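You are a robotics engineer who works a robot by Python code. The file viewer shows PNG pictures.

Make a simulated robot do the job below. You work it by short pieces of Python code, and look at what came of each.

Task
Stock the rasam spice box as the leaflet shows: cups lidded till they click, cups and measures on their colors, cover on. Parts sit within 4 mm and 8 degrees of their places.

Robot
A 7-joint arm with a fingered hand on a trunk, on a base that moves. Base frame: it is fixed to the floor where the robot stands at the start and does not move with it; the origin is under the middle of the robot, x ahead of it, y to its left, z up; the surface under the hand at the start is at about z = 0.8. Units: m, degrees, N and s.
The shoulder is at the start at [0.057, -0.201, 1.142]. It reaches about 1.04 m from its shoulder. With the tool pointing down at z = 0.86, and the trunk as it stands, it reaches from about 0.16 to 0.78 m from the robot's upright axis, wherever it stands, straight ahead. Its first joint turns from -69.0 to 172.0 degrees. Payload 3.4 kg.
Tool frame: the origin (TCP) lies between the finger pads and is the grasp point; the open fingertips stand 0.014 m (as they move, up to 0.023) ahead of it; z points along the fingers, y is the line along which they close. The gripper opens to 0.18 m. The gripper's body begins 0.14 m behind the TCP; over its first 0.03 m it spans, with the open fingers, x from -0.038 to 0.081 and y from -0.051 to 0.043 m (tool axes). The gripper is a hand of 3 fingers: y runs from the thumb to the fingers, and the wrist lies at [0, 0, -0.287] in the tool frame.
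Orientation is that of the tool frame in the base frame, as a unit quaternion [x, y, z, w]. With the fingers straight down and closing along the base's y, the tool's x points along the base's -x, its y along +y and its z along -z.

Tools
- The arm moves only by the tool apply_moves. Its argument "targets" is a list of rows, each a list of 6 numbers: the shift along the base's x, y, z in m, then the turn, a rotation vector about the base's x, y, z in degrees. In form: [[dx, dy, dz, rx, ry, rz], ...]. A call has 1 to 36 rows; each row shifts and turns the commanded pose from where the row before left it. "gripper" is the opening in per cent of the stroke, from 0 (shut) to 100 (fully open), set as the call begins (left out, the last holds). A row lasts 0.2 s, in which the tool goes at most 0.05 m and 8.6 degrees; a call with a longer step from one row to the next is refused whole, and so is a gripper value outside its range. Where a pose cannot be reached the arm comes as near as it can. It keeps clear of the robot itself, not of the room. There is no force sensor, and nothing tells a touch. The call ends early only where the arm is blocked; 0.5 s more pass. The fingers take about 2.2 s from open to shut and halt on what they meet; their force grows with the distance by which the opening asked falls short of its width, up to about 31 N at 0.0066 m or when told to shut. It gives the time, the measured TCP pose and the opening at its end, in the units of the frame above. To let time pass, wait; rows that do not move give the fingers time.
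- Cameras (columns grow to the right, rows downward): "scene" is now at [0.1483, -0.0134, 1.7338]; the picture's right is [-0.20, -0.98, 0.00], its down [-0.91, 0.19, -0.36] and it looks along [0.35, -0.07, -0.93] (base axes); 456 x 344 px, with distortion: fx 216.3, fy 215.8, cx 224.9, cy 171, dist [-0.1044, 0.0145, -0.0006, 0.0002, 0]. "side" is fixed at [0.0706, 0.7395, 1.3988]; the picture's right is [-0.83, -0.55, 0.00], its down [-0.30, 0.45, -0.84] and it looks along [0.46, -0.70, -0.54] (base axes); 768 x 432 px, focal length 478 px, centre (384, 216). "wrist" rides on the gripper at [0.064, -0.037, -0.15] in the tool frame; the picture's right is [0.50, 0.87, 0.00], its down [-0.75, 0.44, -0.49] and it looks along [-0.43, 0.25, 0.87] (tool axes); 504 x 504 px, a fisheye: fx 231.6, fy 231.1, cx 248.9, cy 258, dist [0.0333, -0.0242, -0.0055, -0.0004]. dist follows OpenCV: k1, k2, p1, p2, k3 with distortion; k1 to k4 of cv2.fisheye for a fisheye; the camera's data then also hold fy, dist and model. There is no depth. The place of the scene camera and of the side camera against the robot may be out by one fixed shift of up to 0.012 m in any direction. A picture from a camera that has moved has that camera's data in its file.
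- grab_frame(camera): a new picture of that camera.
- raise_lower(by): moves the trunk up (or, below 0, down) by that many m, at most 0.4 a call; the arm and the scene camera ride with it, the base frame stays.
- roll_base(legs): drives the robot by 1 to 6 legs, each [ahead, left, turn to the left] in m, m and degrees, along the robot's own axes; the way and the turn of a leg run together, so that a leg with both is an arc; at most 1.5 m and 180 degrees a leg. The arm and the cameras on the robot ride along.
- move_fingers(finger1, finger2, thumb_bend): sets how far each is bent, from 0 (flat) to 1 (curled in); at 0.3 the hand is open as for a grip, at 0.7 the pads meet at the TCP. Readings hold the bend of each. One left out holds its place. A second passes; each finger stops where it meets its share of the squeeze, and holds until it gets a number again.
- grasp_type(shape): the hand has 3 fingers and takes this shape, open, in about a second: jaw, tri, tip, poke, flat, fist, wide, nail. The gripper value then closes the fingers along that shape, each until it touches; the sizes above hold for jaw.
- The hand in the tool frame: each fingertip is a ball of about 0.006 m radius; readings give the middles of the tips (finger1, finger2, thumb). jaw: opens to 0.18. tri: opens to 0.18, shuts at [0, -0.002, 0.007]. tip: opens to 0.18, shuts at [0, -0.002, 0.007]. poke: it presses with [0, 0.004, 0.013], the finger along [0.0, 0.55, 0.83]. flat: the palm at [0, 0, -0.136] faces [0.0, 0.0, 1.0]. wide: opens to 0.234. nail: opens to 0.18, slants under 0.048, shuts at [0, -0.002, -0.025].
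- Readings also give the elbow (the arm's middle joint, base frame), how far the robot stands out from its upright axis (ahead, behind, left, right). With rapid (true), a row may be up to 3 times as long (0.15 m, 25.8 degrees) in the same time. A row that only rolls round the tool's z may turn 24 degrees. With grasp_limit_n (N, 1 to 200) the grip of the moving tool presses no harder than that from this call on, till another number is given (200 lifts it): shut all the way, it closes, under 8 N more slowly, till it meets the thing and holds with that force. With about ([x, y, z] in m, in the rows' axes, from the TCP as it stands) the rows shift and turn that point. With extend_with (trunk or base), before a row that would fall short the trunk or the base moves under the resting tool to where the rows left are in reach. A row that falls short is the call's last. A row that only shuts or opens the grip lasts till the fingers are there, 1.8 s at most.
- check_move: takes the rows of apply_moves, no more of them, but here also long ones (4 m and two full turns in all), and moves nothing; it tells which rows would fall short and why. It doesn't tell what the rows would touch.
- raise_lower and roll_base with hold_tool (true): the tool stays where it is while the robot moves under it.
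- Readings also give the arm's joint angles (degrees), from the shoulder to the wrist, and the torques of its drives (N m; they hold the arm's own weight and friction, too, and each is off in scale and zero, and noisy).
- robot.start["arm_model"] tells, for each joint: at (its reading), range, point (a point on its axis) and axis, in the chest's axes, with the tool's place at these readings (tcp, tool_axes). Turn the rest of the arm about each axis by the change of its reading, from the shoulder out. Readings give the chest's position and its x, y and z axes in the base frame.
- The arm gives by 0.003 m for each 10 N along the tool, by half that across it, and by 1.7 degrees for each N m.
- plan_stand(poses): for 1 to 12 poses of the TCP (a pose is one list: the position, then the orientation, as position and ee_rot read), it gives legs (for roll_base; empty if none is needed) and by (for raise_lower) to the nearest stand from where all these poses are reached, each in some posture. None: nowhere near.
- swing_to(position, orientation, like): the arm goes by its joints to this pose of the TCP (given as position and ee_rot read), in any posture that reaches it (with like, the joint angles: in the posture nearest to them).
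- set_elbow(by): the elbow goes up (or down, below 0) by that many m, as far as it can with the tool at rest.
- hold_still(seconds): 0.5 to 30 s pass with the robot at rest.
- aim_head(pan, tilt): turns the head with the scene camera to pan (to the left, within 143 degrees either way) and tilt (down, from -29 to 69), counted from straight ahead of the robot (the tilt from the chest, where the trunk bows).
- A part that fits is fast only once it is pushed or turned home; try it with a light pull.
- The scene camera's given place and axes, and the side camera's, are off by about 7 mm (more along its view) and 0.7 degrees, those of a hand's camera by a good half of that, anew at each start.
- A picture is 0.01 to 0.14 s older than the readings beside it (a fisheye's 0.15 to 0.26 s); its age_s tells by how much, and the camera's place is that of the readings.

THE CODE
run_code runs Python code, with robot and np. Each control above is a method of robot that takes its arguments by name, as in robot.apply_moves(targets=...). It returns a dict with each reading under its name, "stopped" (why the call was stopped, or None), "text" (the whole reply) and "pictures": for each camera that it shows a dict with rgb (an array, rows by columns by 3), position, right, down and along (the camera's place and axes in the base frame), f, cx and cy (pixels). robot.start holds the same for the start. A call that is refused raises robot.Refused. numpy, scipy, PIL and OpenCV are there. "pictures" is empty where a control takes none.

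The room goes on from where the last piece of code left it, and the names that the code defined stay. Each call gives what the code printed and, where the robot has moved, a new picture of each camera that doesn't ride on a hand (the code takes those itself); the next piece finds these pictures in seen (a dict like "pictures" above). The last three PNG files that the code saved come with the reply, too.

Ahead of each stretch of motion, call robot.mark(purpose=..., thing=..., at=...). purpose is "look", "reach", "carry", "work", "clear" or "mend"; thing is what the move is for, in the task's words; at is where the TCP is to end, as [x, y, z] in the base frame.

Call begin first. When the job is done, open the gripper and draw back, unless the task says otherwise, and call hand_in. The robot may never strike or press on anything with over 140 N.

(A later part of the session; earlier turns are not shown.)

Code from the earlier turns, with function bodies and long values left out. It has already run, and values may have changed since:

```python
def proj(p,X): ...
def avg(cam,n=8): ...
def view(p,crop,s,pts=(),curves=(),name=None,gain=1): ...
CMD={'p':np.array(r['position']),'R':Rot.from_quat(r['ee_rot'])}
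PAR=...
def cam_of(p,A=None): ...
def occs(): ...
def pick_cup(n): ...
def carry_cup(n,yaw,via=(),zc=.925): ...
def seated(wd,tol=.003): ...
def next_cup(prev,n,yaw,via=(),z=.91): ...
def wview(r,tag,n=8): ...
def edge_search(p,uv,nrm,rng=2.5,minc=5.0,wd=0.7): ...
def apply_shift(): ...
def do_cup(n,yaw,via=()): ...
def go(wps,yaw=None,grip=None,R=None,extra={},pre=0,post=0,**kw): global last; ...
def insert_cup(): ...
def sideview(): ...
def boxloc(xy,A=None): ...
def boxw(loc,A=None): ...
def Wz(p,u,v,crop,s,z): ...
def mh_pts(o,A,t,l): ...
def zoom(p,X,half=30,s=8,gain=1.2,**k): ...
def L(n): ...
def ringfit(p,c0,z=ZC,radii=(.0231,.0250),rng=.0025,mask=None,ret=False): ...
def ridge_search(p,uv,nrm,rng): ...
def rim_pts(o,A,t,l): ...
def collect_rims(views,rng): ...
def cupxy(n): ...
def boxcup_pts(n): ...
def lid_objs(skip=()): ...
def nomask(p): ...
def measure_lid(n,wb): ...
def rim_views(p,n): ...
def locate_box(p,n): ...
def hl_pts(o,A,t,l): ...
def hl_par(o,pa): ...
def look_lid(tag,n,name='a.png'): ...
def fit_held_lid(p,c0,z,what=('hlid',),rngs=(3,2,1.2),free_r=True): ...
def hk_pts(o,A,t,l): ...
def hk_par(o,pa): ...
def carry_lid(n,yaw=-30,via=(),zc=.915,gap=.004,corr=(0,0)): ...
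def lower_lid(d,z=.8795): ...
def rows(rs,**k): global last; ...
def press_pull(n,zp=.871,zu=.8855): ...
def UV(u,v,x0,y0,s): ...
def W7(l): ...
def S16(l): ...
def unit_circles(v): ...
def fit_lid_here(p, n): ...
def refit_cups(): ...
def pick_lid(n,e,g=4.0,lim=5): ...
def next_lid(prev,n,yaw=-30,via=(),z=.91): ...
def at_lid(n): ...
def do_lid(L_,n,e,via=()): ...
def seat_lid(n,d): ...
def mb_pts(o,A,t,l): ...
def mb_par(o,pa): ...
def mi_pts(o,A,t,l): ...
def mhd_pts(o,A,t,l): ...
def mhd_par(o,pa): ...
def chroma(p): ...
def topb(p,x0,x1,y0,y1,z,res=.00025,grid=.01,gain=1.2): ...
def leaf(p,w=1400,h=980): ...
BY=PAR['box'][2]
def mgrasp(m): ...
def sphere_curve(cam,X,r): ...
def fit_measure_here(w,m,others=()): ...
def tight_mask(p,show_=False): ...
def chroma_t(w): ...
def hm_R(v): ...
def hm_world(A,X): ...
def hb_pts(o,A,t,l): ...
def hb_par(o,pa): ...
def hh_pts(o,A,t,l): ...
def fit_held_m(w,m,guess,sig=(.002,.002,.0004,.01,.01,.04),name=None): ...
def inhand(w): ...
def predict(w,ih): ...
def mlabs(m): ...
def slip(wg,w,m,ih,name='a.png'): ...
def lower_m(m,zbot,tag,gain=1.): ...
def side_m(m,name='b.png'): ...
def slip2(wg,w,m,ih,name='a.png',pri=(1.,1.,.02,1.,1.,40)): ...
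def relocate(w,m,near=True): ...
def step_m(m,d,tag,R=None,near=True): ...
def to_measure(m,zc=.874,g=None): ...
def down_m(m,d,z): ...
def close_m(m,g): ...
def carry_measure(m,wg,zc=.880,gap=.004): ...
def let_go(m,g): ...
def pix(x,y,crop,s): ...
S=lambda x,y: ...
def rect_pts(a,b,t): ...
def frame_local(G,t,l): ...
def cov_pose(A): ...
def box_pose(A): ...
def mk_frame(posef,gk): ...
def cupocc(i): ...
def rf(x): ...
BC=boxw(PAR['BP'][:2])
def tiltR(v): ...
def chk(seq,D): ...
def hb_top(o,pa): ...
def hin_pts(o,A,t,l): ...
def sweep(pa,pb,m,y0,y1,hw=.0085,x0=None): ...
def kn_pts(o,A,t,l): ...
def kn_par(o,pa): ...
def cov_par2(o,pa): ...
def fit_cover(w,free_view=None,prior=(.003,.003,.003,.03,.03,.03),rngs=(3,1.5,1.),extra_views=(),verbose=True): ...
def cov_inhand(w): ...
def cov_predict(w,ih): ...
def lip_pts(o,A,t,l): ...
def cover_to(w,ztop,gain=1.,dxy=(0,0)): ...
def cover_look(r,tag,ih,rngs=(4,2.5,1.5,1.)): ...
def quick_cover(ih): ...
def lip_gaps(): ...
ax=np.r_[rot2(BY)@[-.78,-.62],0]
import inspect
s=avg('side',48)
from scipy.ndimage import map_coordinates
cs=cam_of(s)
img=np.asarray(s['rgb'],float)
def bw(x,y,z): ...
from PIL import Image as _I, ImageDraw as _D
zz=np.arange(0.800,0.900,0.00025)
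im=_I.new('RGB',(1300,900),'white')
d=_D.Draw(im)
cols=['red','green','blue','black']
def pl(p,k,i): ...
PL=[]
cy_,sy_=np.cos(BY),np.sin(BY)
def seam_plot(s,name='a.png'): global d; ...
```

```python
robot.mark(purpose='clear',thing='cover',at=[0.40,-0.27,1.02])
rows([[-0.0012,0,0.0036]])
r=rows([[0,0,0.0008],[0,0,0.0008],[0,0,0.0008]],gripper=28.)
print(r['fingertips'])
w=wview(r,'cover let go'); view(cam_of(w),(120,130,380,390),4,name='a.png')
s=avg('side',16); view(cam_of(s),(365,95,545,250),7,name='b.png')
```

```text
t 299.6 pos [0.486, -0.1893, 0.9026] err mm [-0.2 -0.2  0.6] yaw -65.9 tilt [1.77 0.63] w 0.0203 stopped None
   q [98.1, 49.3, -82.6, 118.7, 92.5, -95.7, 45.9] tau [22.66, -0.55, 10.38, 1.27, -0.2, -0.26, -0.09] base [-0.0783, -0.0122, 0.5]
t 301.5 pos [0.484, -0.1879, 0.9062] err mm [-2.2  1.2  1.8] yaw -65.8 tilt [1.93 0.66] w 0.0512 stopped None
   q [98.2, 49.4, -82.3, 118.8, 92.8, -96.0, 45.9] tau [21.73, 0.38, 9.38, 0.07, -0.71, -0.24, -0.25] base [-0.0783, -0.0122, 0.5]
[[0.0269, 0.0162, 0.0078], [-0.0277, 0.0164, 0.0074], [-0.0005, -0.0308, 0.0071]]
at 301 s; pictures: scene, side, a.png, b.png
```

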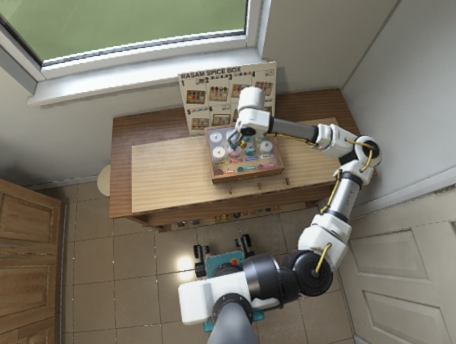

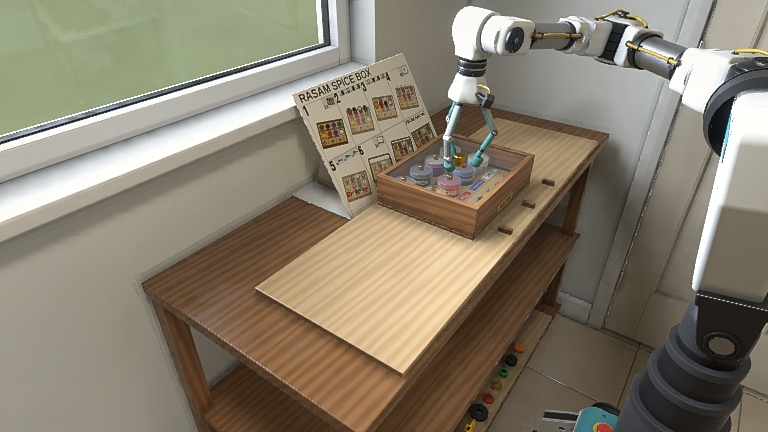

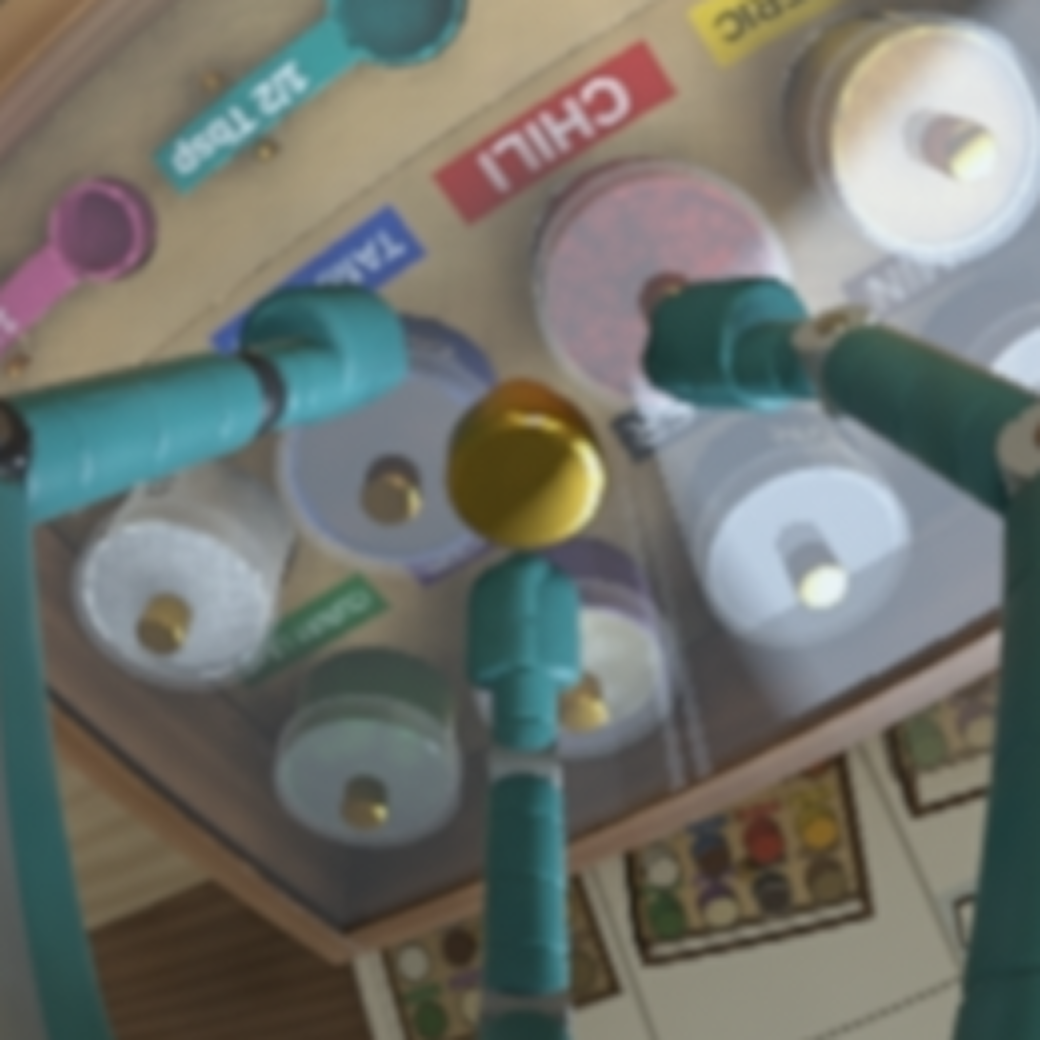

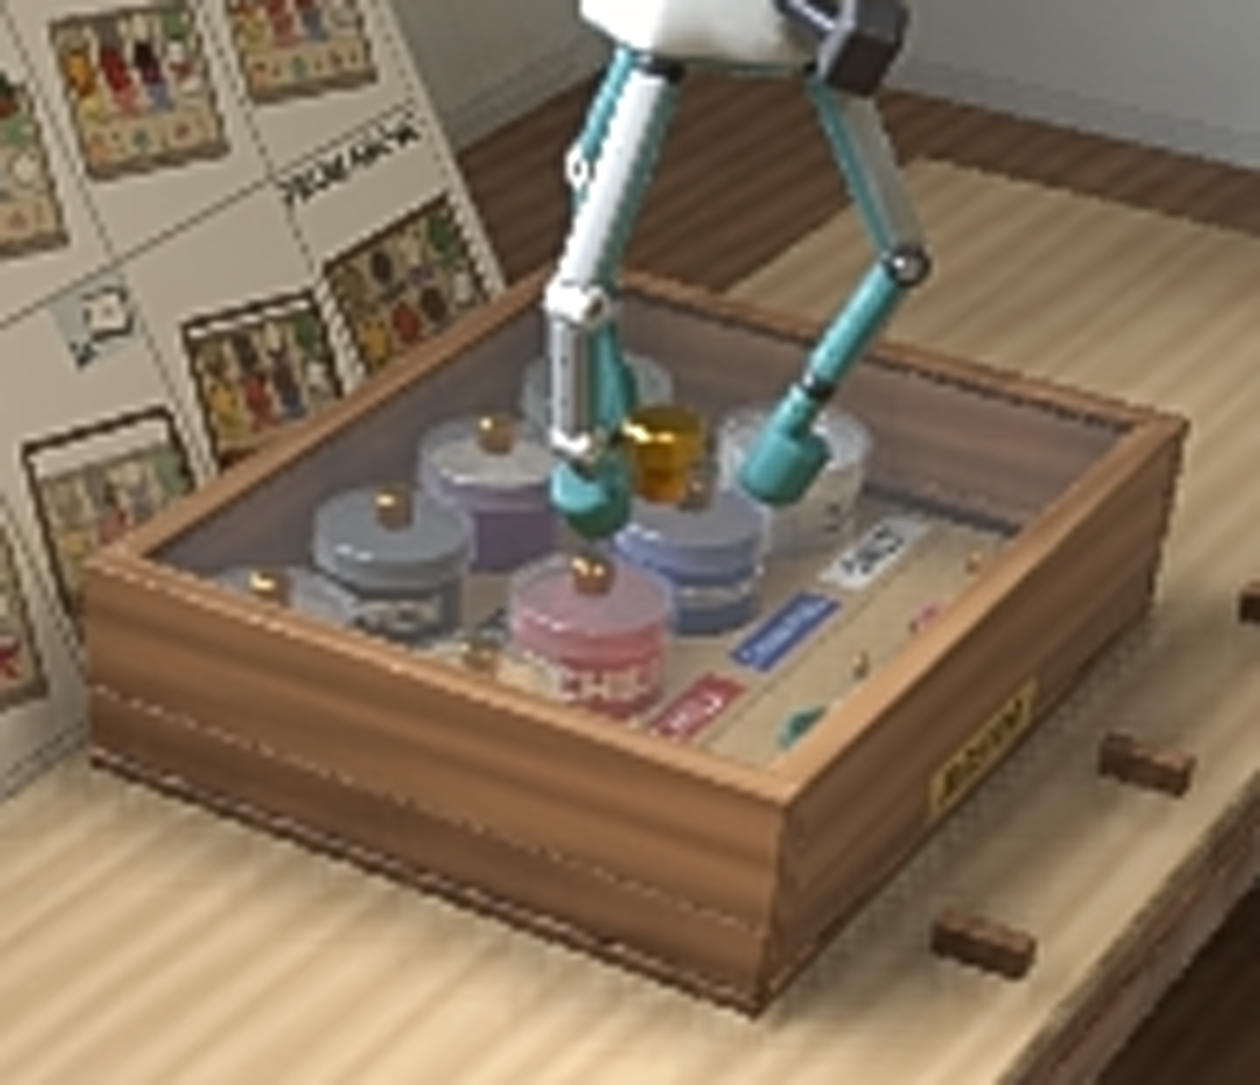

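```python
robot.mark(purpose='clear',thing='cover',at=[0.43,-0.25,1.03])
p=CMD['p'].copy()
r=go([[p[0],p[1],0.965],[0.43,-0.25,1.03]],yaw=-66,grip=100,post=1)
w=wview(r,'final'); view(cam_of(w),(60,20,460,420),3,name='a.png')
s=avg('side',48); view(cam_of(s),(365,125,545,250),7,name='b.png'); seam_plot(s,'c.png')
```

```text
t 303.4 pos [0.4253, -0.2487, 1.0322] err mm [-4.7  1.3  2.2] yaw -66.3 tilt [-0.13 -0.19] w 0.1801 stopped None
   q [114.3, 57.3, -79.4, 121.3, 111.2, -106.4, 44.8] tau [18.54, -3.04, 7.18, -2.66, -0.68, -0.31, -0.15] base [-0.0783, -0.0122, 0.5]
at 303 s; pictures: scene, side, a.png, b.png, c.png
```

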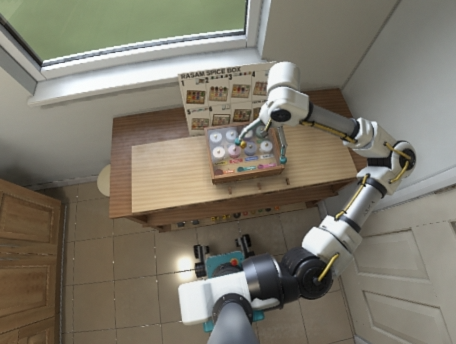

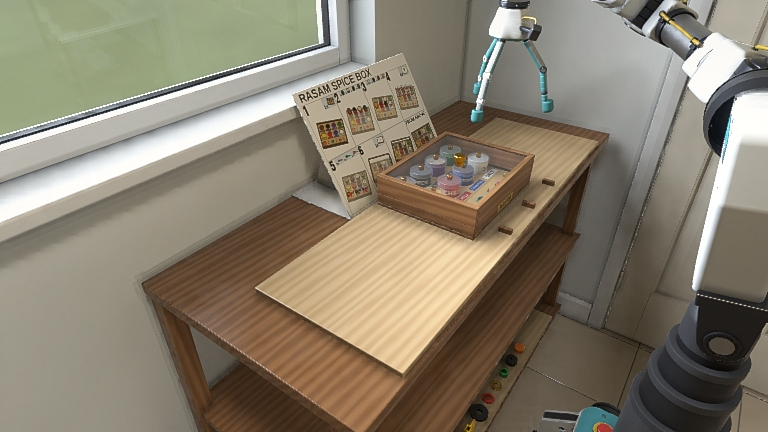

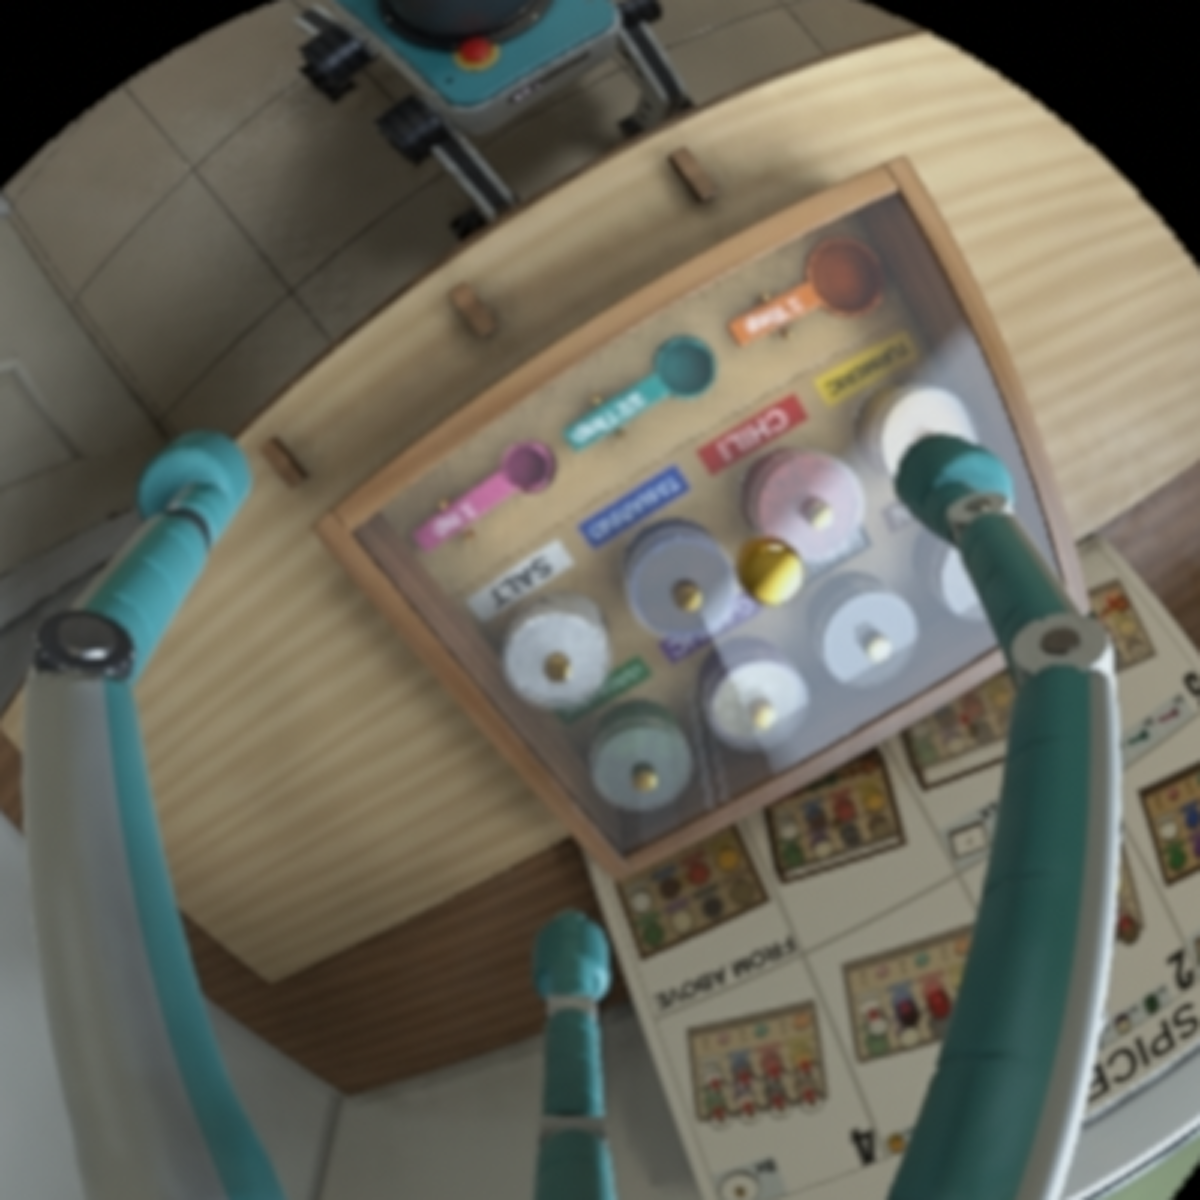

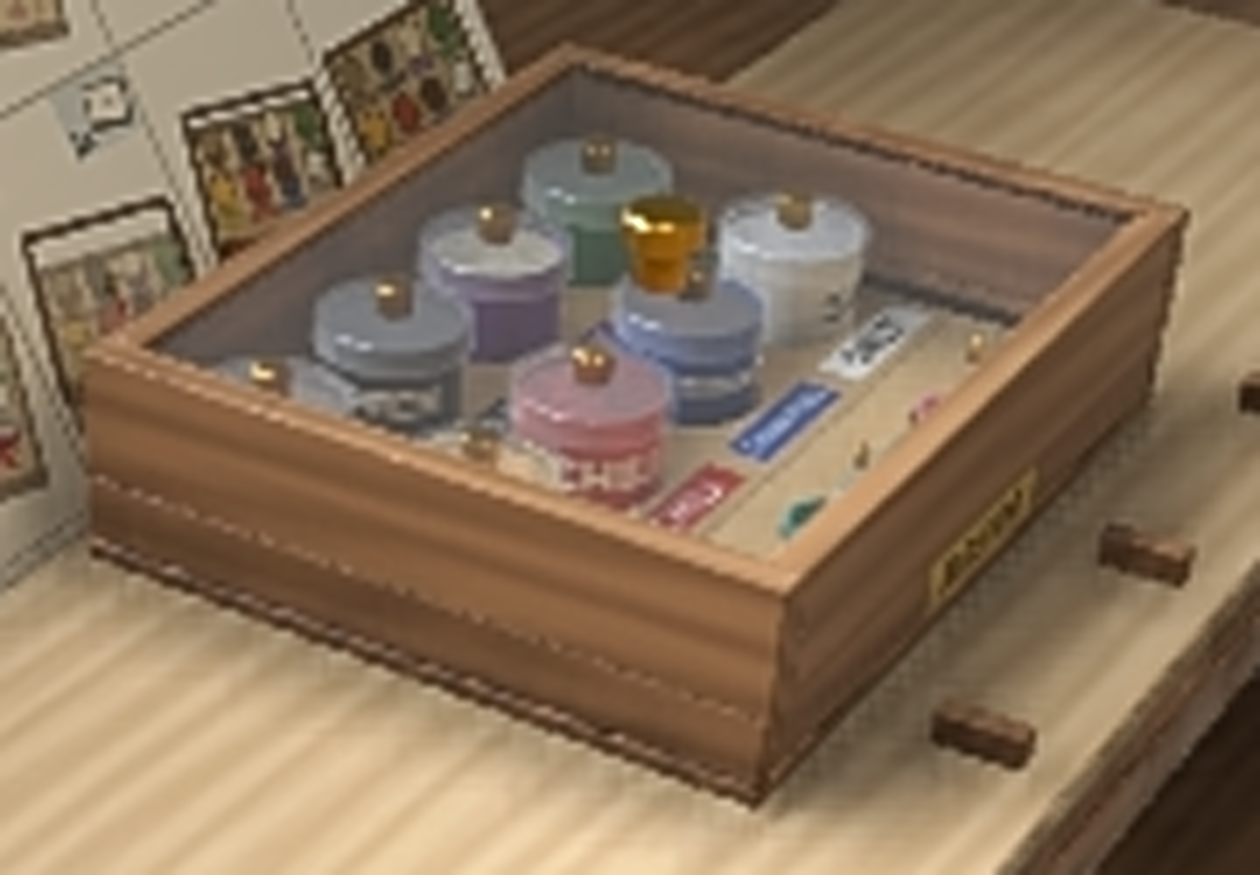

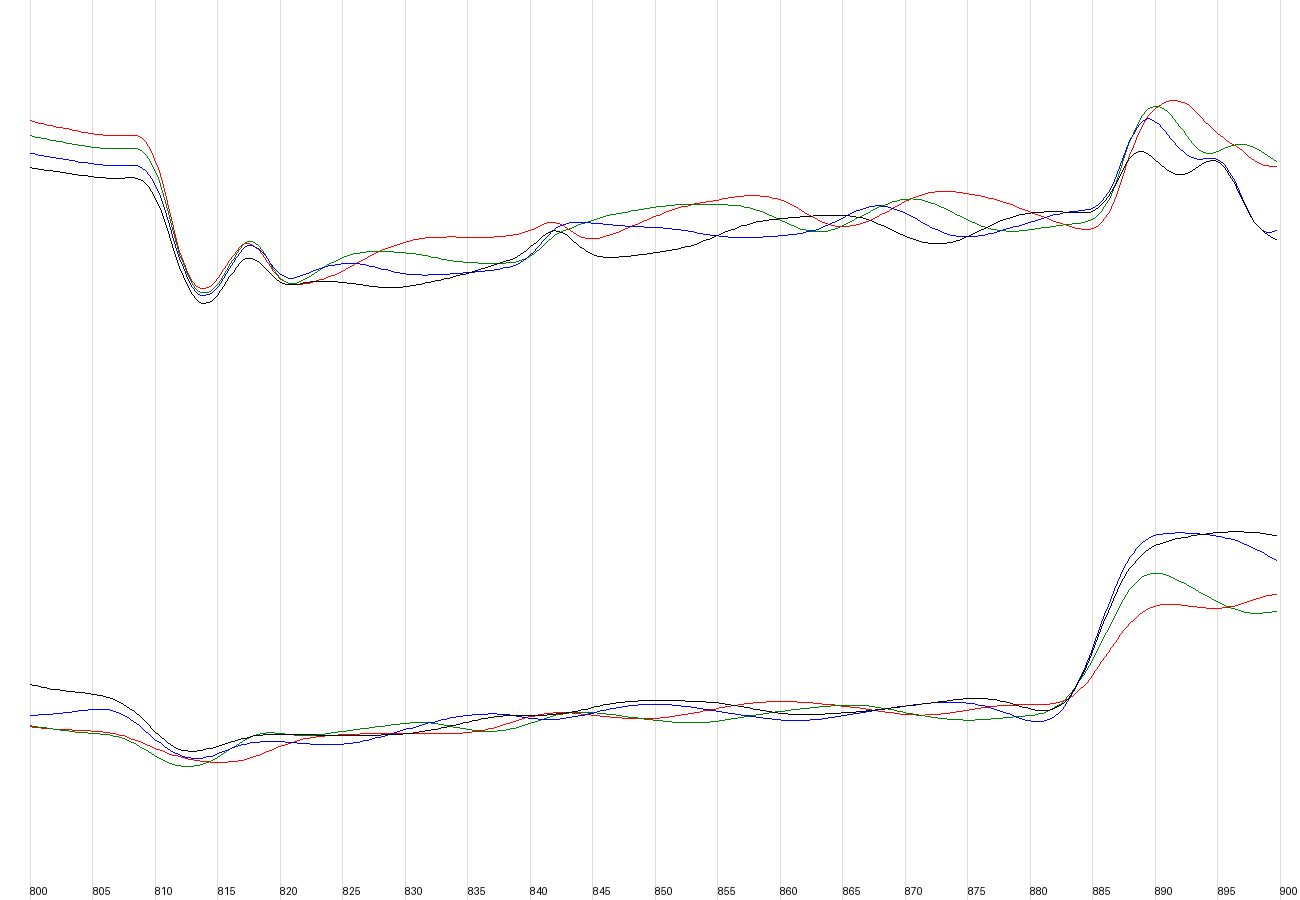

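```python
h=avg('scene',48); view(cam_of(h),(170,55,300,200),8,name='a.png')
wv=avg('wrist',16); wv['tag']=w.get('tag','?')
view(cam_of(wv),(230,240,400,400),7,name='b.png')
view(cam_of(s),(285,45,445,225),6,name='c.png')
```

```text
at 303 s; pictures: a.png, b.png, c.png
```

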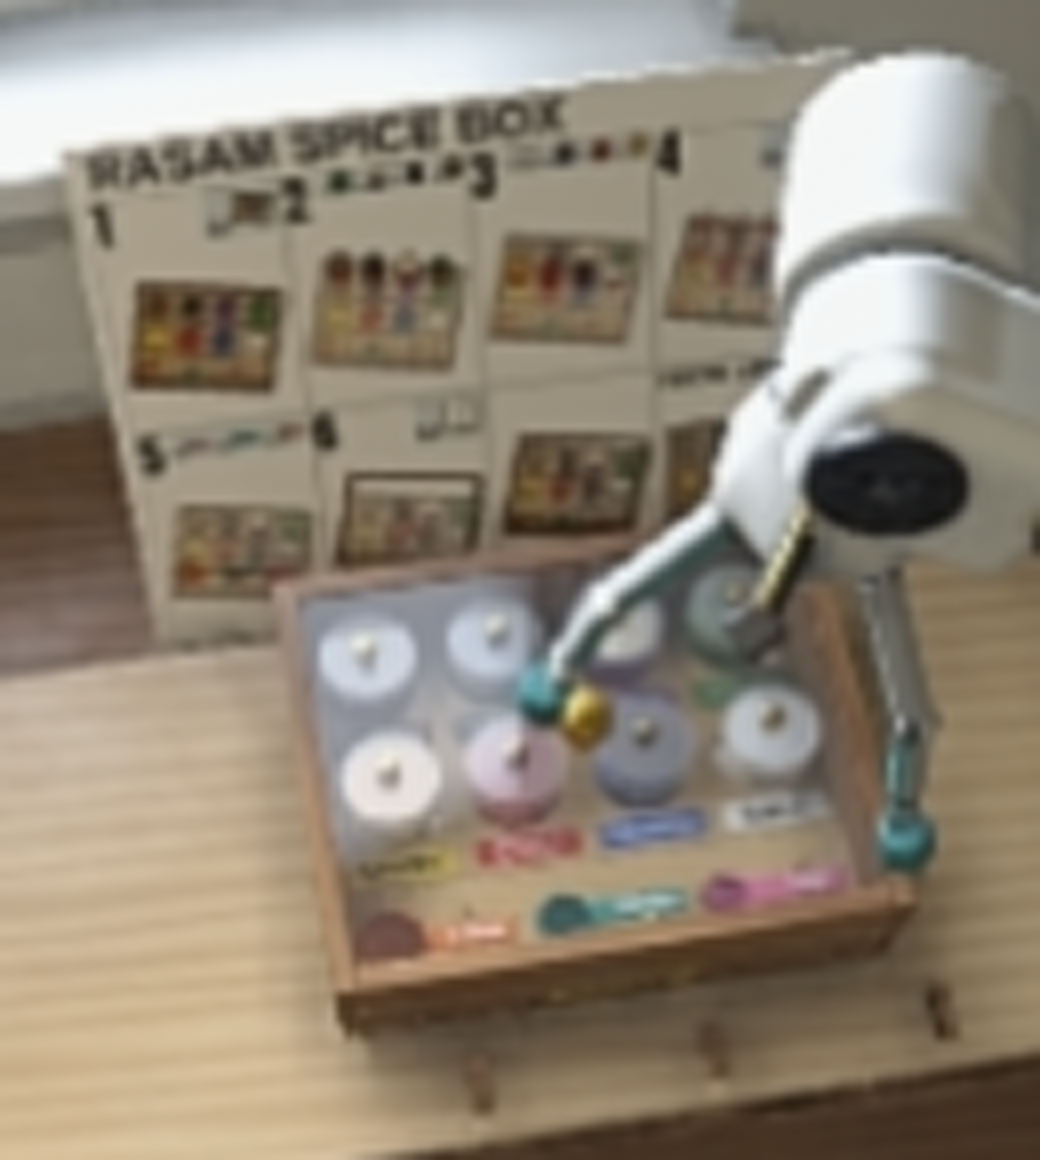

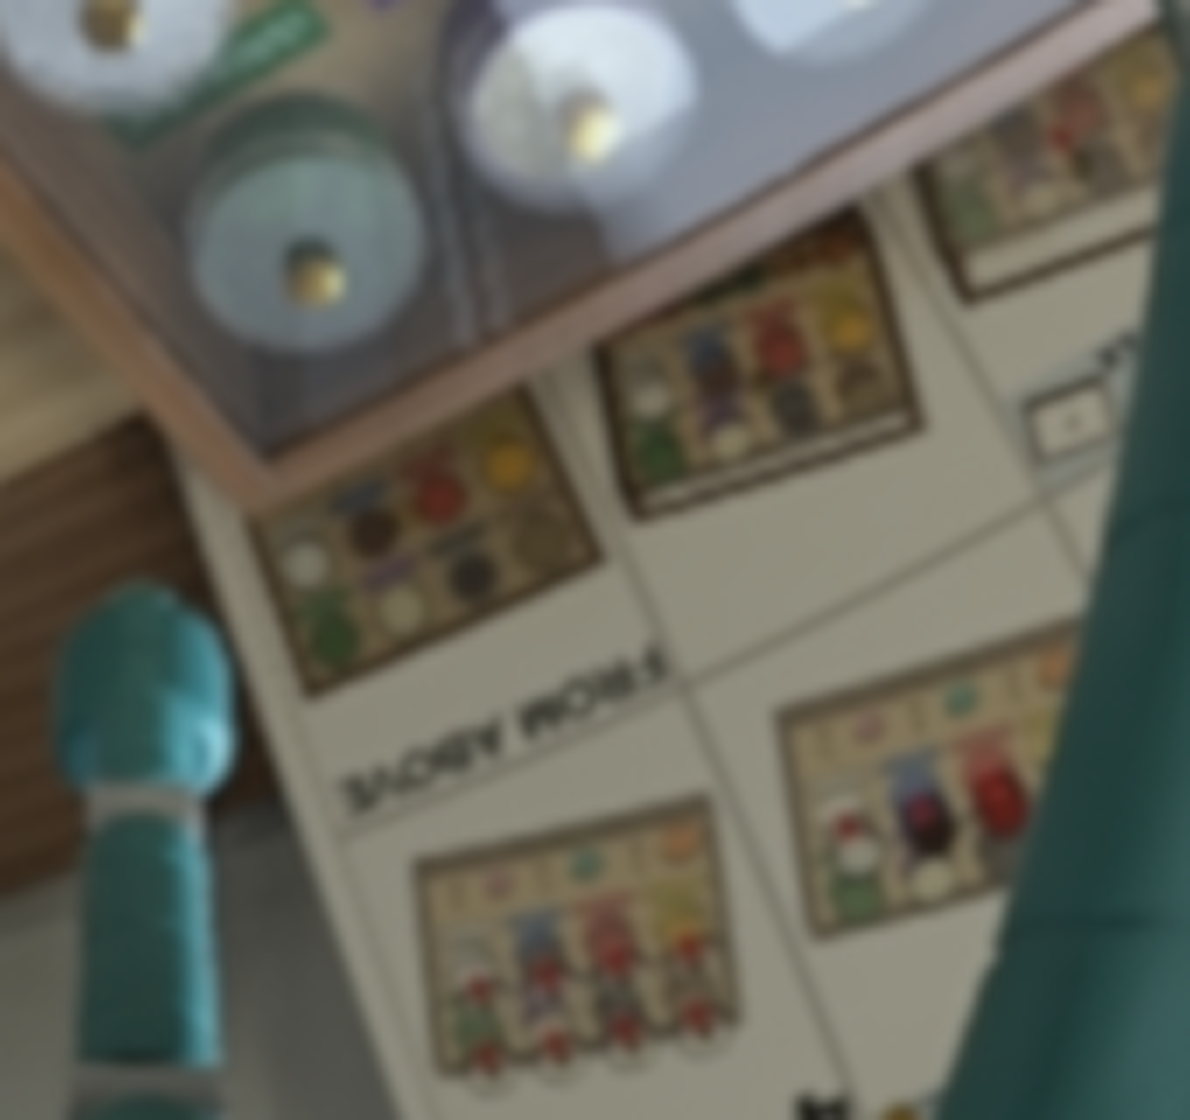

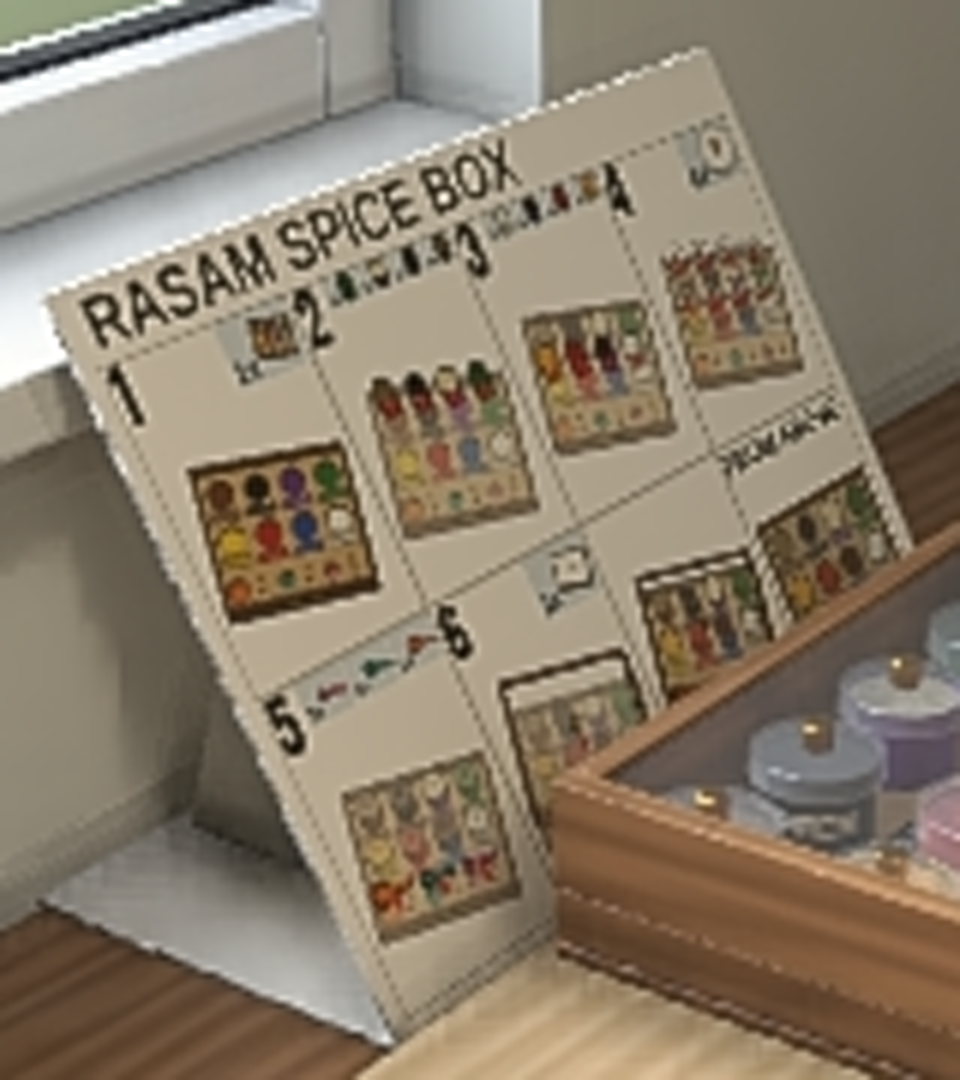

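Request:
hand_in()

```text
Handed in.
```

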